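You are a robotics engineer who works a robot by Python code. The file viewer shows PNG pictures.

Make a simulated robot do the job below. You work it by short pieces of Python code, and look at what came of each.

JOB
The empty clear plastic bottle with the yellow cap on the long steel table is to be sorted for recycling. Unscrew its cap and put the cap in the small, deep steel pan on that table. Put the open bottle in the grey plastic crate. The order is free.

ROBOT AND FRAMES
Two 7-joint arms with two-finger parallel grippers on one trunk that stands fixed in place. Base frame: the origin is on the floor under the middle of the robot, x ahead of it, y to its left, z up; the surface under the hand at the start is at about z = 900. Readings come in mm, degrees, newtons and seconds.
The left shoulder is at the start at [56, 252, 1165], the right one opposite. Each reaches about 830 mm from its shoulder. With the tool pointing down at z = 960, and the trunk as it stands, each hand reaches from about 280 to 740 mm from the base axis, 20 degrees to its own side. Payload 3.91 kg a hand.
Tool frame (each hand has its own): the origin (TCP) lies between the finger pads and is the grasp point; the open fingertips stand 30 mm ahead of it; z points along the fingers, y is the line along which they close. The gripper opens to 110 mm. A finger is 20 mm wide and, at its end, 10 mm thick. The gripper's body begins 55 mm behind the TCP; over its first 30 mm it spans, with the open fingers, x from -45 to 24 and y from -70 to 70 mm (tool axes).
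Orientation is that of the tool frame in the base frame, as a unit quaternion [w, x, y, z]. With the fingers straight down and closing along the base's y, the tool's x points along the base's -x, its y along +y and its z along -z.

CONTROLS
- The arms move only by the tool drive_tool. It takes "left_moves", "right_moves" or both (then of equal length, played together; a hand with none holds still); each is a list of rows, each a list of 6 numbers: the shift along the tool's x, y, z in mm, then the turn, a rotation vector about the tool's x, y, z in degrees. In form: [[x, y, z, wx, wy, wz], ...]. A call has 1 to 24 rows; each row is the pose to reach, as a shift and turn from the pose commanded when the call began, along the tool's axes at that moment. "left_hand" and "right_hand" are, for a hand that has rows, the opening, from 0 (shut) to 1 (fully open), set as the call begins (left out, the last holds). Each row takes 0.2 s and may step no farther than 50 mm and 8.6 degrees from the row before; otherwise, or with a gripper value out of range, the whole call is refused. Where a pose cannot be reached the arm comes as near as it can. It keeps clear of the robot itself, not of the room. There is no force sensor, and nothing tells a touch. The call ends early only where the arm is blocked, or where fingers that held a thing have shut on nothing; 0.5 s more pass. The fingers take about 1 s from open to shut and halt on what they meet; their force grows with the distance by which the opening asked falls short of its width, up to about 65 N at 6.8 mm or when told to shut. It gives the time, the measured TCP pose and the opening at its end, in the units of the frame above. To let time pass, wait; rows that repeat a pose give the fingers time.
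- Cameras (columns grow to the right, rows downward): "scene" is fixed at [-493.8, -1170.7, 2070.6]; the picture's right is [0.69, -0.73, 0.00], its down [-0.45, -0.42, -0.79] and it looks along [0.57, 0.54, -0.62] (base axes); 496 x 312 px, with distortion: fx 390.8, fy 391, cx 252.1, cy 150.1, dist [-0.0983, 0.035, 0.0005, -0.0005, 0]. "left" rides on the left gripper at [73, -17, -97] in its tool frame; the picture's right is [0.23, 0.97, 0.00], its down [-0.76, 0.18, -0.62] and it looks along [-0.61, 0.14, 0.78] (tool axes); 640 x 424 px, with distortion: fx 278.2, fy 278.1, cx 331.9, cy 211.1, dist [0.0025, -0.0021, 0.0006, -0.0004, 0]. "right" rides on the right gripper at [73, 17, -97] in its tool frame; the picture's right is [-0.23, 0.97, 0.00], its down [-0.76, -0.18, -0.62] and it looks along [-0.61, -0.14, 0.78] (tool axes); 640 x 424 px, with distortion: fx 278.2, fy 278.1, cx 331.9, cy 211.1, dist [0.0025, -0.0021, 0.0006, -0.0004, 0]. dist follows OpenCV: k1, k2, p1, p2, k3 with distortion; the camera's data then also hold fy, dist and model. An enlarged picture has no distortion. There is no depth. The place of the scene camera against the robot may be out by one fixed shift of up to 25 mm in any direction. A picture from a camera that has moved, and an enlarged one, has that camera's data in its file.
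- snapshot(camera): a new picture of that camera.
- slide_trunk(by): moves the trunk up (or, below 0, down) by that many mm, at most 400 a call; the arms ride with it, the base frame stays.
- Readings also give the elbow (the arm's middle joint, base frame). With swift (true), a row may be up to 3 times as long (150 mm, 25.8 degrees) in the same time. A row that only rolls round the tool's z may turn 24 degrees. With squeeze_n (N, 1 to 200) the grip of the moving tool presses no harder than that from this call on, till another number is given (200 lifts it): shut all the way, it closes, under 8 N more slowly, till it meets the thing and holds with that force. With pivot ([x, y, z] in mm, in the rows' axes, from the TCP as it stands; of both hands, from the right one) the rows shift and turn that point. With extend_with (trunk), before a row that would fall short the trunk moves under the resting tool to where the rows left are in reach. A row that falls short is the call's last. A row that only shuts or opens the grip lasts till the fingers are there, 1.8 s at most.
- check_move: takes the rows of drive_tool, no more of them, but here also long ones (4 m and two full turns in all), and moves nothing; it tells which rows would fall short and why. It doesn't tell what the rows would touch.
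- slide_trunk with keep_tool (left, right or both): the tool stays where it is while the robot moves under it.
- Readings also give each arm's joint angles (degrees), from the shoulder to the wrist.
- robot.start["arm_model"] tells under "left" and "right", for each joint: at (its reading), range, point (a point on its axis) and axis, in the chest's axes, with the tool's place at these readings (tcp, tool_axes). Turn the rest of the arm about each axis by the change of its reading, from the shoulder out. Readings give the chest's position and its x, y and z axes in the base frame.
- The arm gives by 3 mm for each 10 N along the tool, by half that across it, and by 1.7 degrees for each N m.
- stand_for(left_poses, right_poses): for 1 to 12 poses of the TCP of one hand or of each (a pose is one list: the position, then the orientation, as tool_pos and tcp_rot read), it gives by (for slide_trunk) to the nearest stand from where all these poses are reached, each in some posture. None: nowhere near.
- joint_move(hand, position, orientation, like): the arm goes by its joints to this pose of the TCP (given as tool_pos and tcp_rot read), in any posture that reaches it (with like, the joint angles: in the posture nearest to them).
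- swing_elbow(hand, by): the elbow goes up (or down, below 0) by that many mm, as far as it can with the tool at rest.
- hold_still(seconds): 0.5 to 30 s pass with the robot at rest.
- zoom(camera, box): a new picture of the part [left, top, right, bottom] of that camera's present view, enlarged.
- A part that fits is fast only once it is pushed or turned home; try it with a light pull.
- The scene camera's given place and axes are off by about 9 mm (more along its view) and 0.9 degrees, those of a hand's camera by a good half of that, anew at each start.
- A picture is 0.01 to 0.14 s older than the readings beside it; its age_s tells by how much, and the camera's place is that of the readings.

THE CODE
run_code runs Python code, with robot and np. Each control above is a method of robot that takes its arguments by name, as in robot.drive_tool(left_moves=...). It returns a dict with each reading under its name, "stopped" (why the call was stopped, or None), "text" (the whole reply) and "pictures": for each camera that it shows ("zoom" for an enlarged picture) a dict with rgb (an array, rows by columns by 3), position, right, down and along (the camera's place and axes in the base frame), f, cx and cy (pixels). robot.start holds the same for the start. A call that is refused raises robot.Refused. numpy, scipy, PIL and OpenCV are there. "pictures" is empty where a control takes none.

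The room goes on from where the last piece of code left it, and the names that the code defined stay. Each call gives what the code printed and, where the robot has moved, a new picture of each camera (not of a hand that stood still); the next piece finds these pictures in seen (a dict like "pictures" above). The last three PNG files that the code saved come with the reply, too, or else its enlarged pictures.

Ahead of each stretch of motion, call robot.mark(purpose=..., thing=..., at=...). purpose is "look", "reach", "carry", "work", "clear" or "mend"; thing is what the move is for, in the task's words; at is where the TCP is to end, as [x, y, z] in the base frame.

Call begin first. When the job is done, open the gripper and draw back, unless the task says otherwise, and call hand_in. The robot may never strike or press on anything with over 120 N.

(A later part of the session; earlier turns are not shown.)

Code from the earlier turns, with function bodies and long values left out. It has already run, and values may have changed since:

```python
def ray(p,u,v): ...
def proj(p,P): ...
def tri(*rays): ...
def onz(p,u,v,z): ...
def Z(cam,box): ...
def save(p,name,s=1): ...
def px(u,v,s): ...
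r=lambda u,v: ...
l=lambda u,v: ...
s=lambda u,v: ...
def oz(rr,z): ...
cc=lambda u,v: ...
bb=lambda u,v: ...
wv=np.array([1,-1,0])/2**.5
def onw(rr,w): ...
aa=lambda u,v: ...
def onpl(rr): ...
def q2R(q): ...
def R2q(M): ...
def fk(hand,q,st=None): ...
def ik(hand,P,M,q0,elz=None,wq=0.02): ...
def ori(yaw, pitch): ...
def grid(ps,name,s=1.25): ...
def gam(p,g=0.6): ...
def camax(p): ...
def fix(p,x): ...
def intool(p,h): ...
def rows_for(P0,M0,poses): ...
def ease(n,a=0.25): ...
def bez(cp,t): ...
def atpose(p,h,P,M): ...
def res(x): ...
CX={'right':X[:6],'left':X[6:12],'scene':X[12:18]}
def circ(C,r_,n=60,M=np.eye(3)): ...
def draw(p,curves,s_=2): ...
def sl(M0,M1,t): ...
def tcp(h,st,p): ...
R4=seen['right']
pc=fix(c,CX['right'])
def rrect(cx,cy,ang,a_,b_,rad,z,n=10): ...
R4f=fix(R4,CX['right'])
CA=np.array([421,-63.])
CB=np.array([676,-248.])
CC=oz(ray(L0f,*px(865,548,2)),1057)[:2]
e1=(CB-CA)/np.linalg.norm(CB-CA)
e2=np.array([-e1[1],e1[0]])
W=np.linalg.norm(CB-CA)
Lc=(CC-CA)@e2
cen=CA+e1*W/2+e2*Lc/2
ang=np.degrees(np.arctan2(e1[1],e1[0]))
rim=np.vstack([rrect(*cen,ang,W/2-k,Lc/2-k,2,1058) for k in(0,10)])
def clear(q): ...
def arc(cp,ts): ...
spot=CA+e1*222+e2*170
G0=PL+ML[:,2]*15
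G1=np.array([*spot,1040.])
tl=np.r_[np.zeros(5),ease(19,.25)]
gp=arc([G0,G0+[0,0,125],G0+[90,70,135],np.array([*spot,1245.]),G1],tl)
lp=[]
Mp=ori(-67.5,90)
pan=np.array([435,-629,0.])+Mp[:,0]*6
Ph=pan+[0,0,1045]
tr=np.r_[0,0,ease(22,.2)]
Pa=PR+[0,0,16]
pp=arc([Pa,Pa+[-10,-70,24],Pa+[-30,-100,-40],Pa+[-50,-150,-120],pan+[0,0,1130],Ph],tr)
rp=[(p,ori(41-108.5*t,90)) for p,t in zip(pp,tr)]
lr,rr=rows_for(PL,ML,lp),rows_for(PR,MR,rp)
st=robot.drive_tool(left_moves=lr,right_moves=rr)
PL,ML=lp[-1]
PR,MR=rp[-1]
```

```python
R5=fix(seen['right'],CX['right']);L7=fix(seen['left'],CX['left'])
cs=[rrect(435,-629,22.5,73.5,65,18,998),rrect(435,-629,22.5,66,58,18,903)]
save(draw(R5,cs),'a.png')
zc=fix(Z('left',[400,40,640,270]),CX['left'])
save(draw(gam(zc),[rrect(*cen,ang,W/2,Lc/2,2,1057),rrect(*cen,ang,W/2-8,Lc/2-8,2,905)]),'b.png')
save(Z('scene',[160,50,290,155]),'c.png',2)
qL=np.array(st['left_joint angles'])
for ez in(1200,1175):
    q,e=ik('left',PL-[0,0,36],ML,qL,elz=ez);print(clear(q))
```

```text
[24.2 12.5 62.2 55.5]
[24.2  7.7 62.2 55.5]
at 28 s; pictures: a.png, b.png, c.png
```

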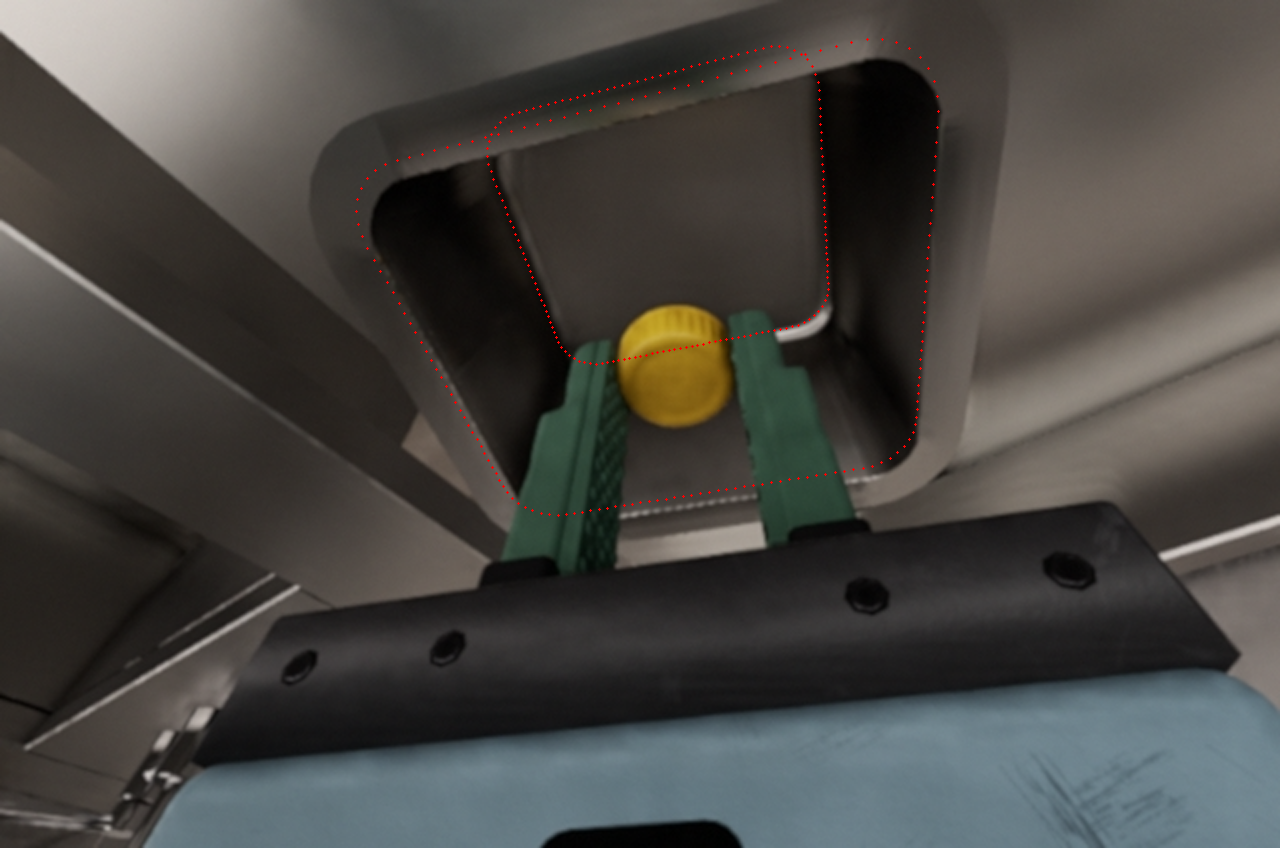

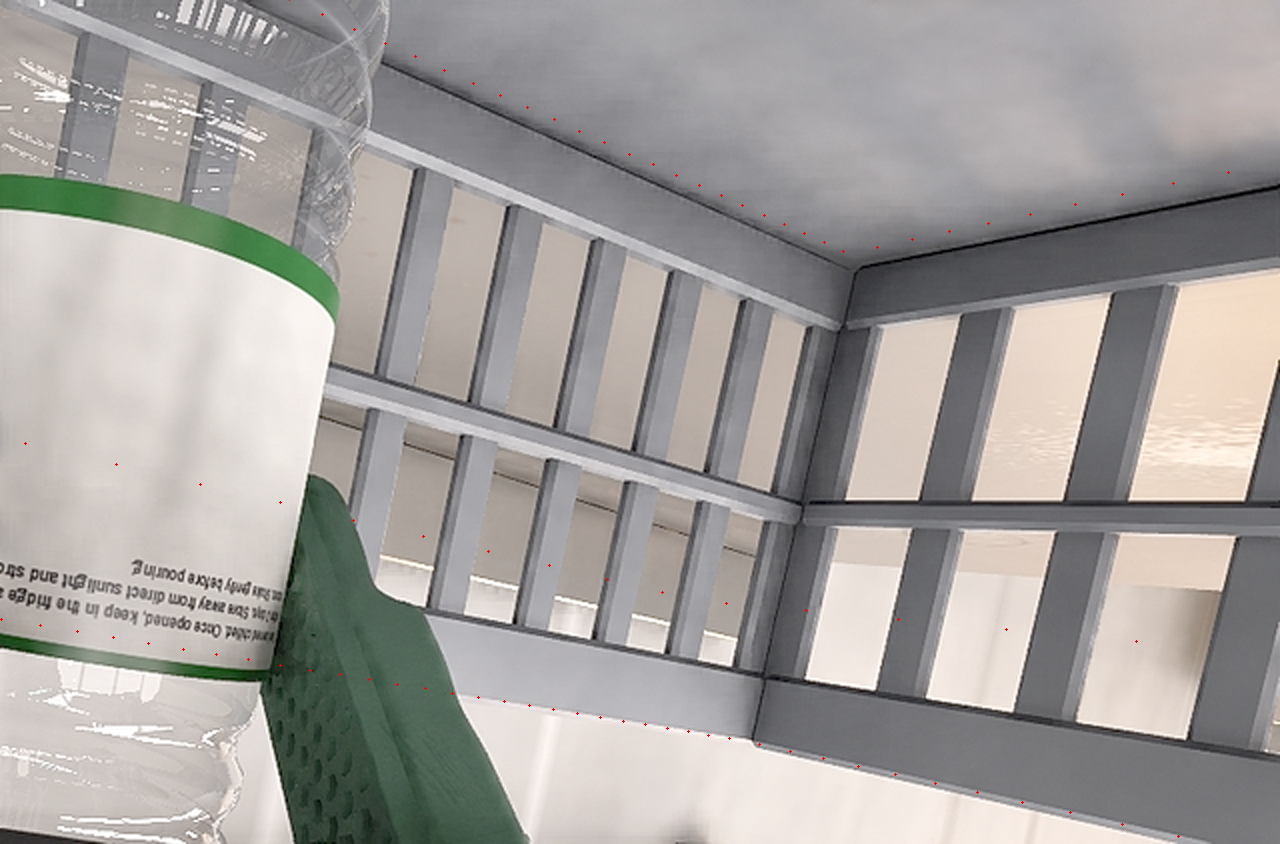

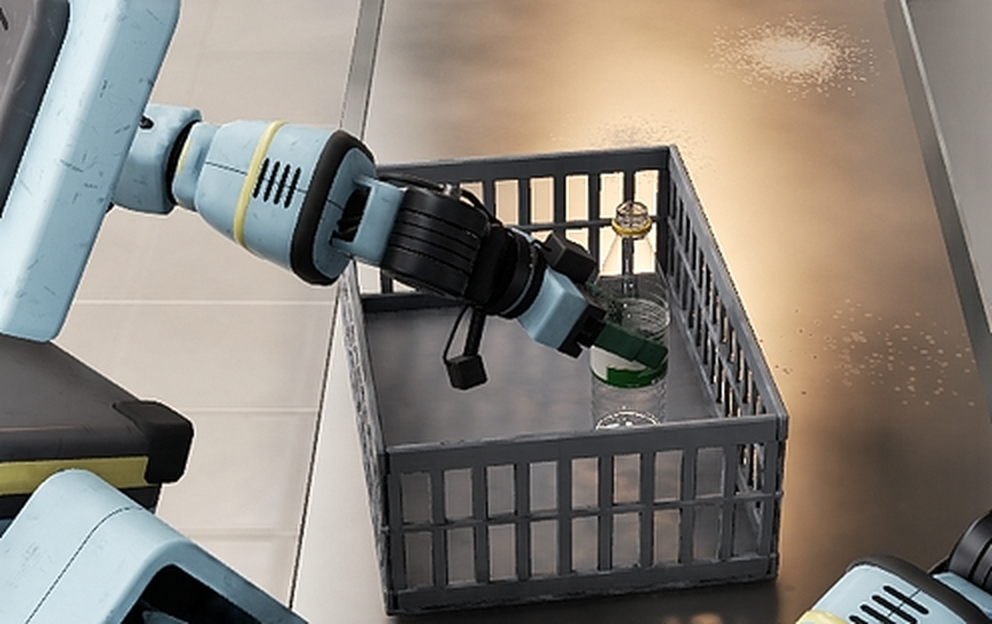

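```python
zs2=fix(Z('scene',[215,65,280,135]),CX['scene'])
print('floor corner',tri(ray(zc,*px(856,268,2)),ray(R4f,*px(170,461,2))), 'top',tri(ray(zc,*px(755,742,2)),ray(R4f,*px(38,590,2))))
def onplane(rr,p0,n): o,d=rr;p0=np.r_[p0,0];n=np.r_[n,0];return o+d*((p0-o)@n)/(d@n)
for th in(6,9,12):
    print(th,[onplane(ray(zc,*px(*q,2)),CB-e1*th,e1)[2].round(1) for q in[(385,62),(620,168),(856,268)]],onplane(ray(zc,*px(1275,187,2)),CC-e2*th,e2)[2].round(1))
print('pan floor corner',tri(ray(R5,*px(822,322,2)),ray(pc,*px(785,556,2))),'rim',tri(ray(R5,*px(383,193,2)),ray(pc,*px(540,206,2))))
Gc=PL+ML[:,2]*15
save(draw(zs2,[circ(Gc+[0,0,dz],r_) for dz,r_ in((96,16),(13,32),(-32,32),(-90,32))]),'a.png')
save(gam(dict(rgb=R4['rgb'][190:310,0:160]))['rgb'],'b.png',6)
```

```text
floor corner (array([926.6, 114.7, 908.8]), [1.3, 1.3]) top (array([ 932.5,  119. , 1056.9]), [0.5, 0.5])
6 [np.float64(907.9), np.float64(908.2), np.float64(906.8)] 910.1
9 [np.float64(909.8), np.float64(910.1), np.float64(908.7)] 911.4
12 [np.float64(911.7), np.float64(912.0), np.float64(910.7)] 912.6
pan floor corner (array([ 526.2, -670.2,  878.3]), [1.5, 1.5]) rim (array([ 352.7, -602.7,  996.3]), [3.7, 3.7])
at 28 s; pictures: a.png, b.png
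```

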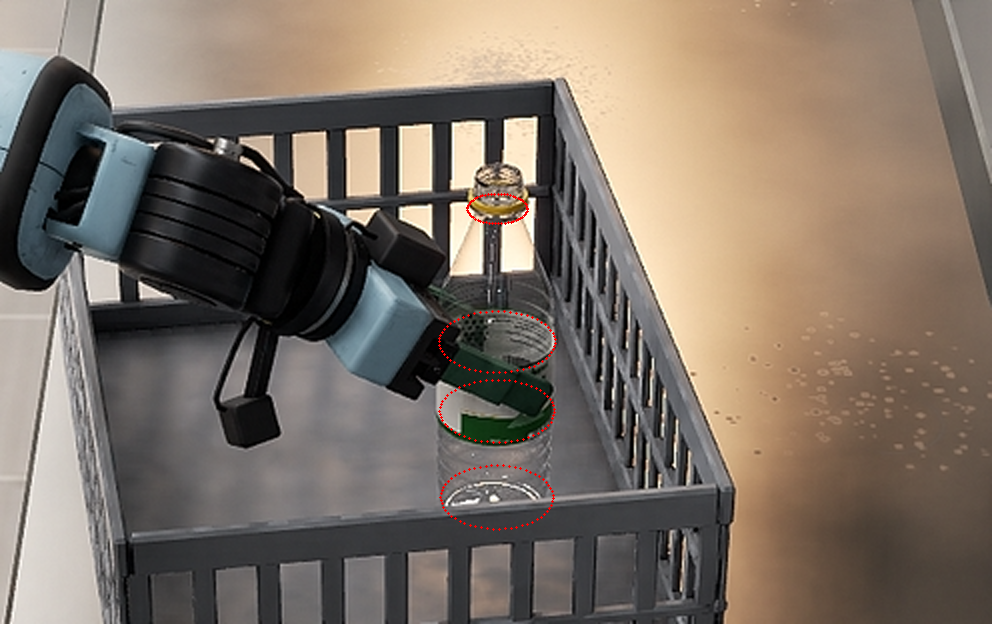

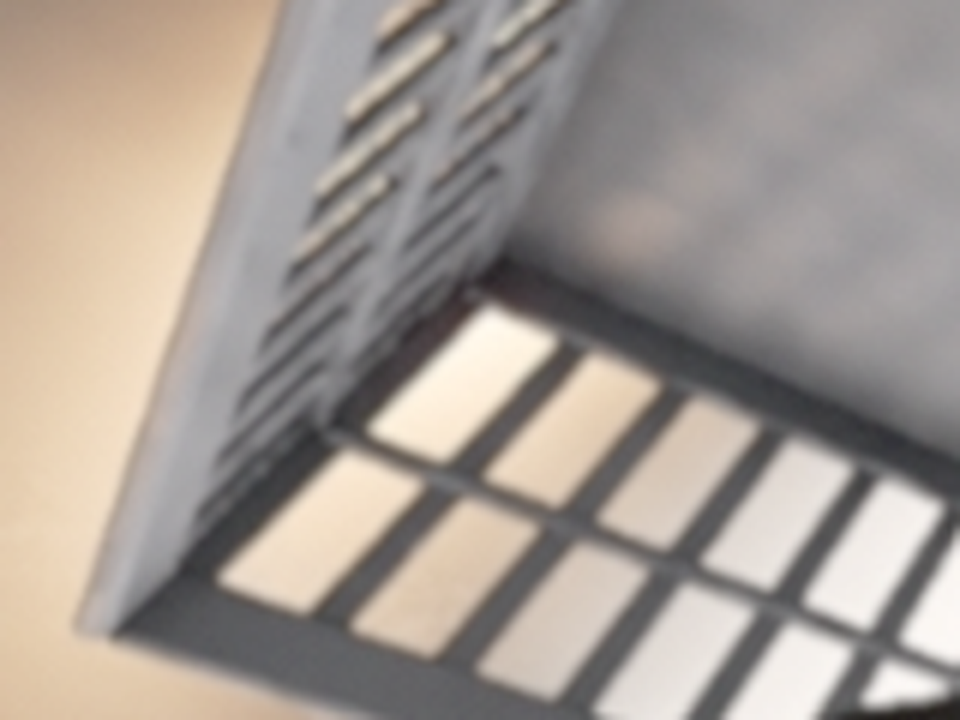

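```python
PL2=PL-[0,0,32.5];PR2=PR+MR@[-3,1.5,109]
tt=np.array([.04,.14,.29,.46,.62,.76,.87,.94,.98,1])
robot.mark(purpose='carry',thing='cap into the steel pan, open bottle onto the crate floor',at=PR2.tolist())
st=robot.drive_tool(left_moves=rows_for(PL,ML,[(PL+(PL2-PL)*t,ML) for t in tt]),right_moves=rows_for(PR,MR,[(PR+(PR2-PR)*t,MR) for t in tt]))
PL,PR=PL2,PR2
print(st['text'],PL,PR)
save(Z('scene',[160,50,290,155]),'a.png',2);save(Z('scene',[270,150,345,240]),'b.png',2)
```

```text
time_s: 30.5
left_tool_pos: [689.0, -51.9, 1016.4]
left_tcp_rot: [0.452, 0.169, 0.871, -0.088]
left_width: 62.0
left_joint angles: [117.5, 7.8, -102.6, 73.9, 46.0, -46.1, 68.5]
left_elbow: [390.4, 267.8, 1178.4]
right_tool_pos: [436.3, -626.0, 937.0]
right_tcp_rot: [-0.001, 0.554, 0.832, 0.001]
right_width: 30.0
right_joint angles: [-38.9, 99.9, 50.5, 78.6, -83.0, 78.5, -116.5]
right_elbow: [139.2, -577.1, 1182.1]
left joints allow a turn about the tool's z of: [280.0, -160.0]
right joints allow a turn about the tool's z of: [280.0, -50.0]
trunk travel left (down, up): [-426.0, 88.0]
chest position: [38.0, 0.0, 1172.7]
chest axes: [[0.9134, 0.0, -0.4072], [0.0, 1.0, 0.0], [0.4072, 0.0, 0.9134]] [ 689.1  -51.2 1016.1] [ 435.2 -625.7  936. ]
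at 30 s; pictures: scene, right, left, a.png, b.png
```

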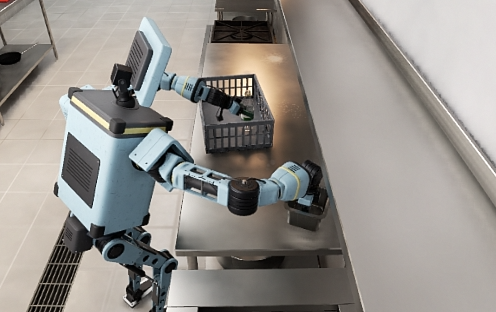

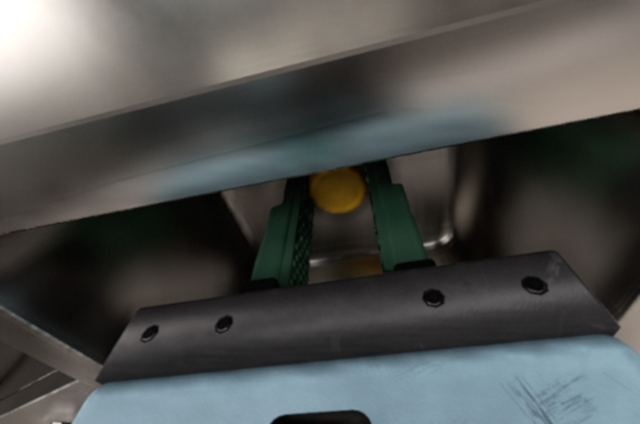

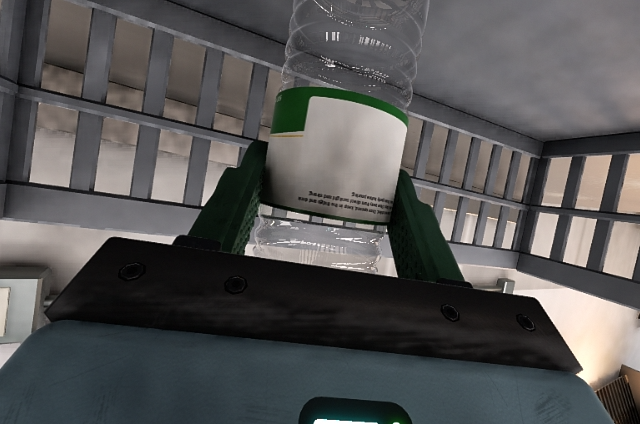

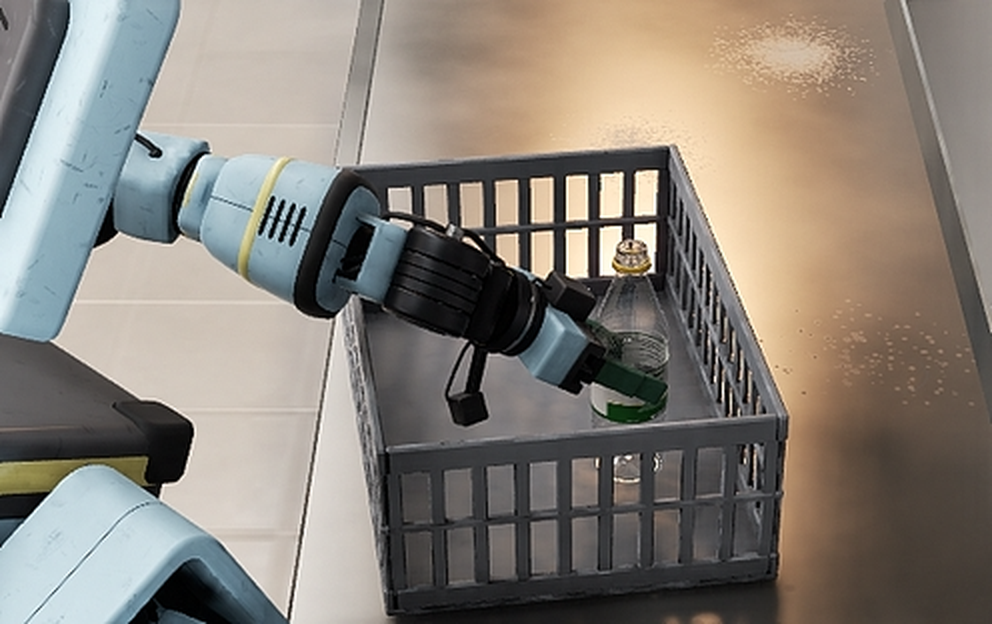

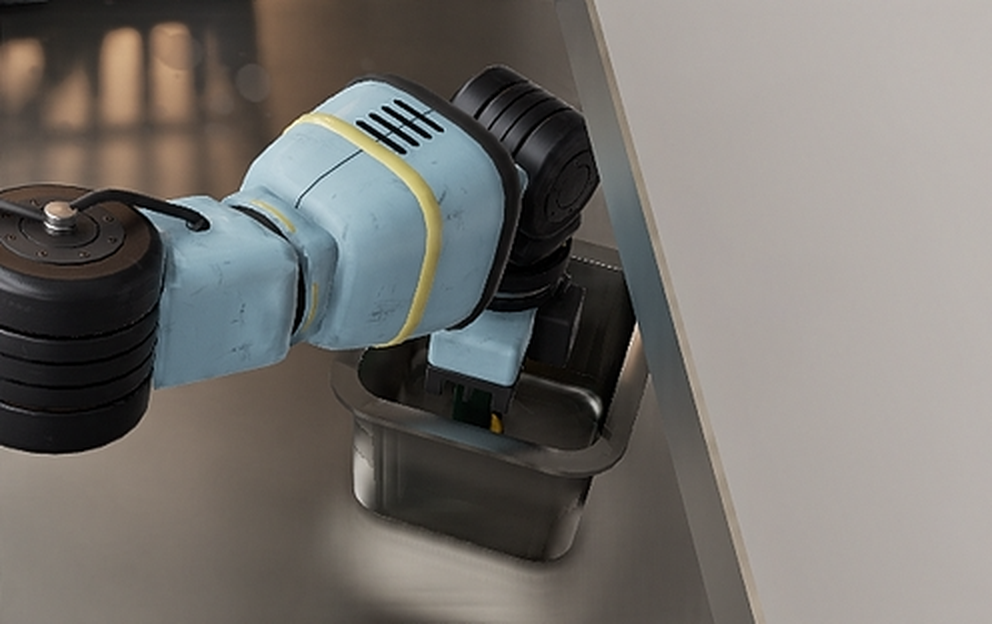

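```python
robot.mark(purpose='clear',thing='let go of bottle and cap',at=PR.tolist())
st=robot.drive_tool(left_moves=[[0]*6],right_moves=[[0]*6],left_hand=1,right_hand=0.45)
print(st['stopped'],st['left_width'],st['right_width'],st['left_tool_pos'],st['right_tool_pos'])
```

```text
None 109.9 49.2 [689.0, -51.9, 1016.6] [436.3, -626.1, 936.8]
at 31 s; pictures: scene, right, left
```

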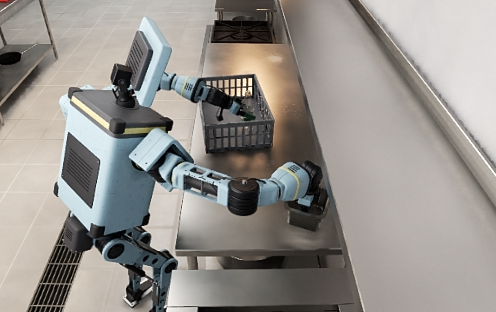

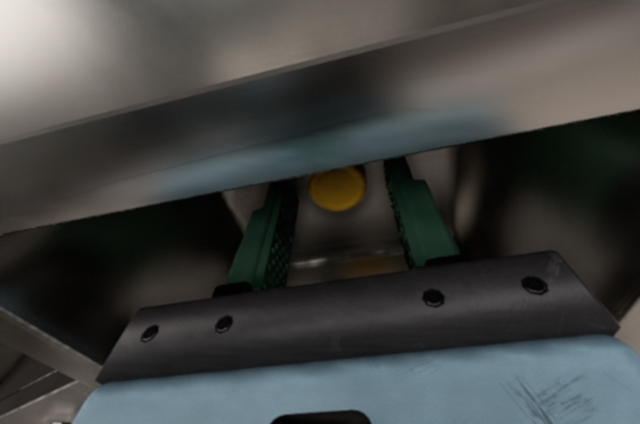

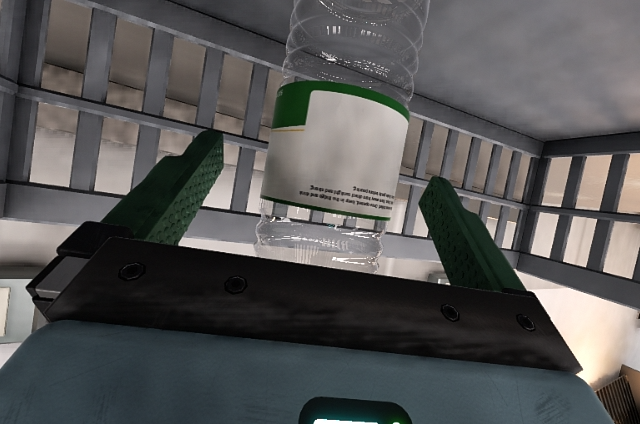

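```python
bk=-ori(-22,0)[:,2];PL2=PL+bk*110+[0,0,190];PR2=PR+MR[:,0]*60+[0,0,200]
tt=ease(11,.3)
lp=[(bez([PL,PL+bk*35+[0,0,120],PL2],t),ML) for t in tt]
rp=[(bez([PR,PR+[0,0,80],PR+[0,0,160],PR2],t),MR) for t in tt]
print([round(np.linalg.norm(rim-(p+ML@[80,-17,-105]),axis=1).min()-30) for p,_ in lp])
lr,rr=rows_for(PL,ML,lp),rows_for(PR,MR,rp)
ck=robot.check_move(left_moves=lr,right_moves=rr)['text'];print(ck)
if ck.startswith('every'):
    robot.mark(purpose='clear',thing='hands away from crate and pan',at=PR2.tolist())
    st=robot.drive_tool(left_moves=lr,right_moves=rr);PL,PR=PL2,PR2
    print(st['text'])
save(Z('scene',[185,60,345,240]),'a.png',2.5);save(Z('scene',[195,65,285,155]),'b.png',2);save(Z('scene',[275,170,345,240]),'c.png',2)
```

```text
[55, 43, 30, 26, 32, 46, 63, 81, 98, 110, 114]
every row is in reach
time_s: 33.9
left_tool_pos: [586.6, -8.7, 1205.5]
left_tcp_rot: [0.452, 0.169, 0.871, -0.088]
left_width: 109.9
left_joint angles: [138.6, 20.9, -94.1, 99.0, 64.4, -63.1, 67.3]
left_elbow: [348.7, 340.6, 1296.0]
right_tool_pos: [411.5, -569.8, 1137.6]
right_tcp_rot: [0.0, 0.554, 0.832, 0.001]
right_width: 49.2
right_joint angles: [-19.8, 99.9, 64.5, 87.5, -83.4, 110.4, -105.8]
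right_elbow: [123.8, -574.7, 1216.5]
left joints allow a turn about the tool's z of: [250.0, -160.0]
right joints allow a turn about the tool's z of: [270.0, -60.0]
trunk travel left (down, up): [-426.0, 88.0]
chest position: [39.4, -0.2, 1173.0]
chest axes: [[0.9138, 0.0, -0.4061], [0.0, 1.0, -0.0001], [0.4061, 0.0001, 0.9138]]
at 34 s; pictures: scene, right, left, a.png, b.png, c.png
```

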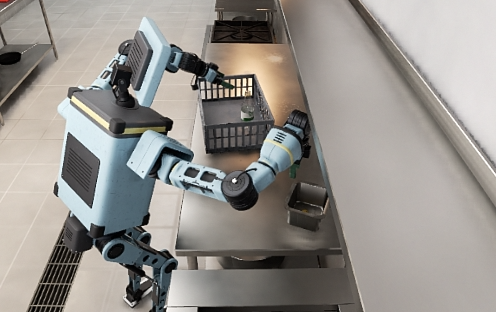

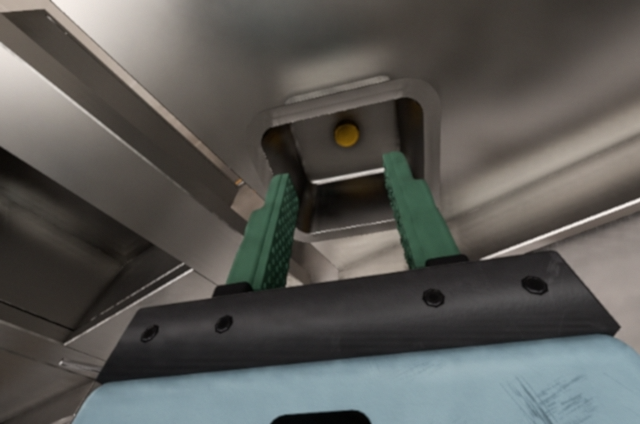

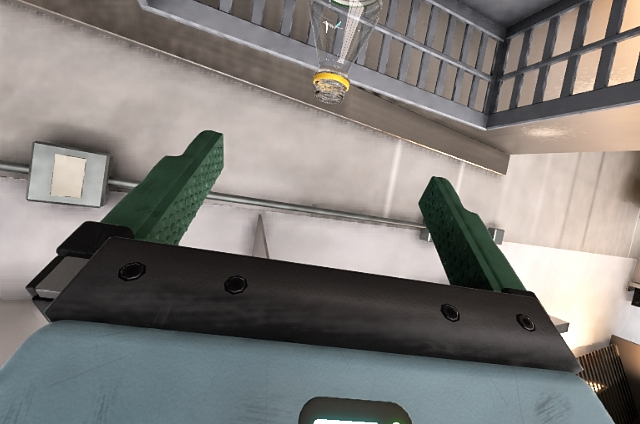

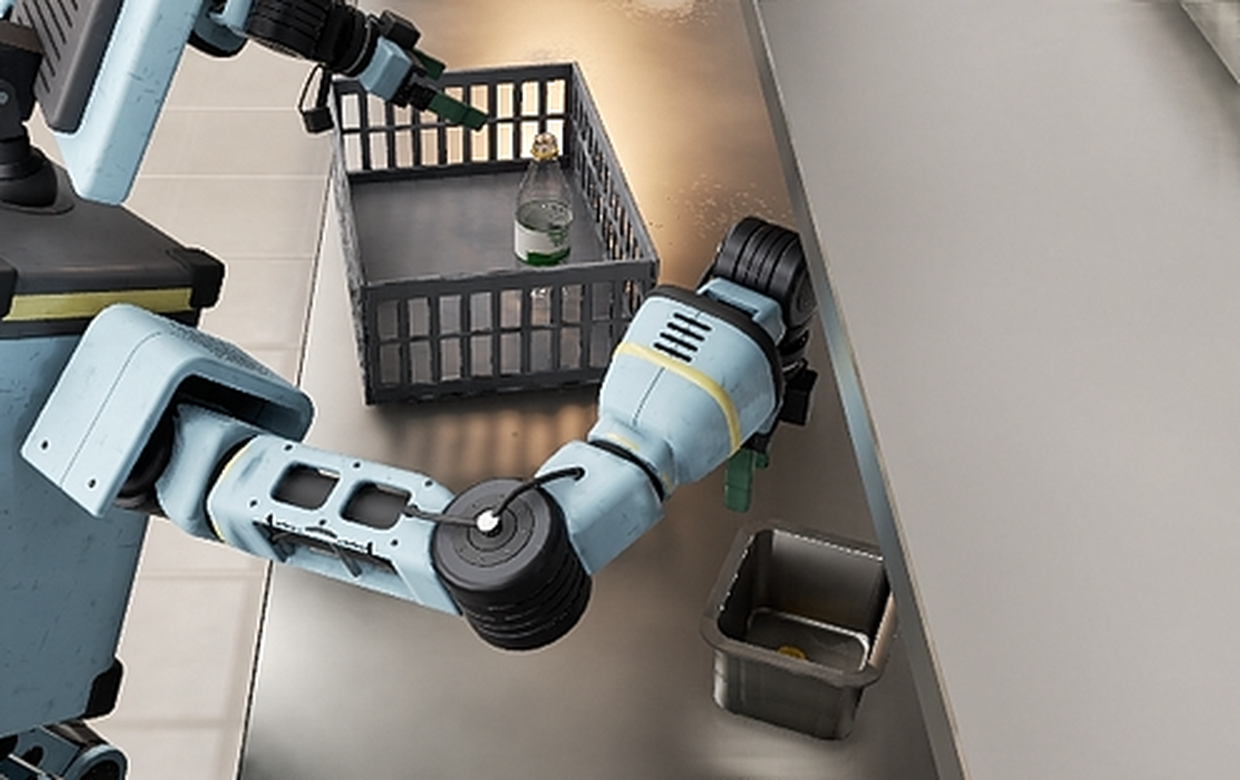

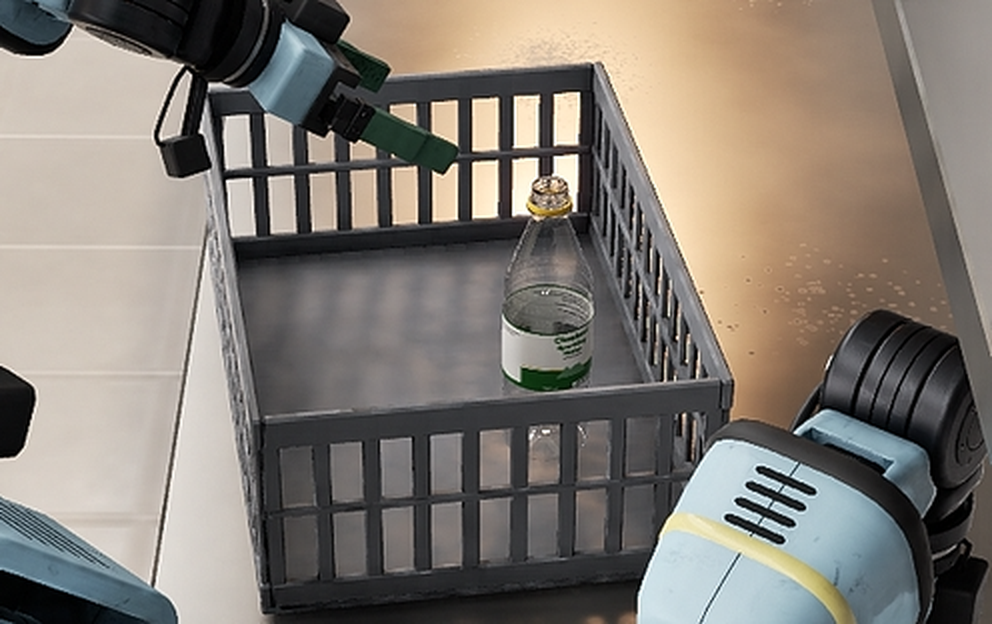

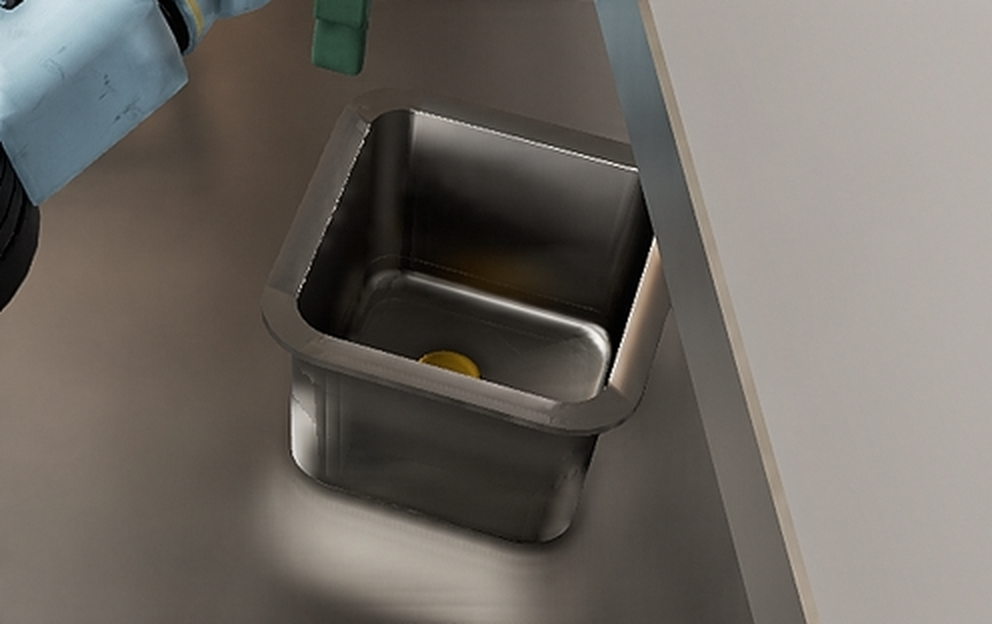

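Request:
hand_in()

```text
Handed in.
```

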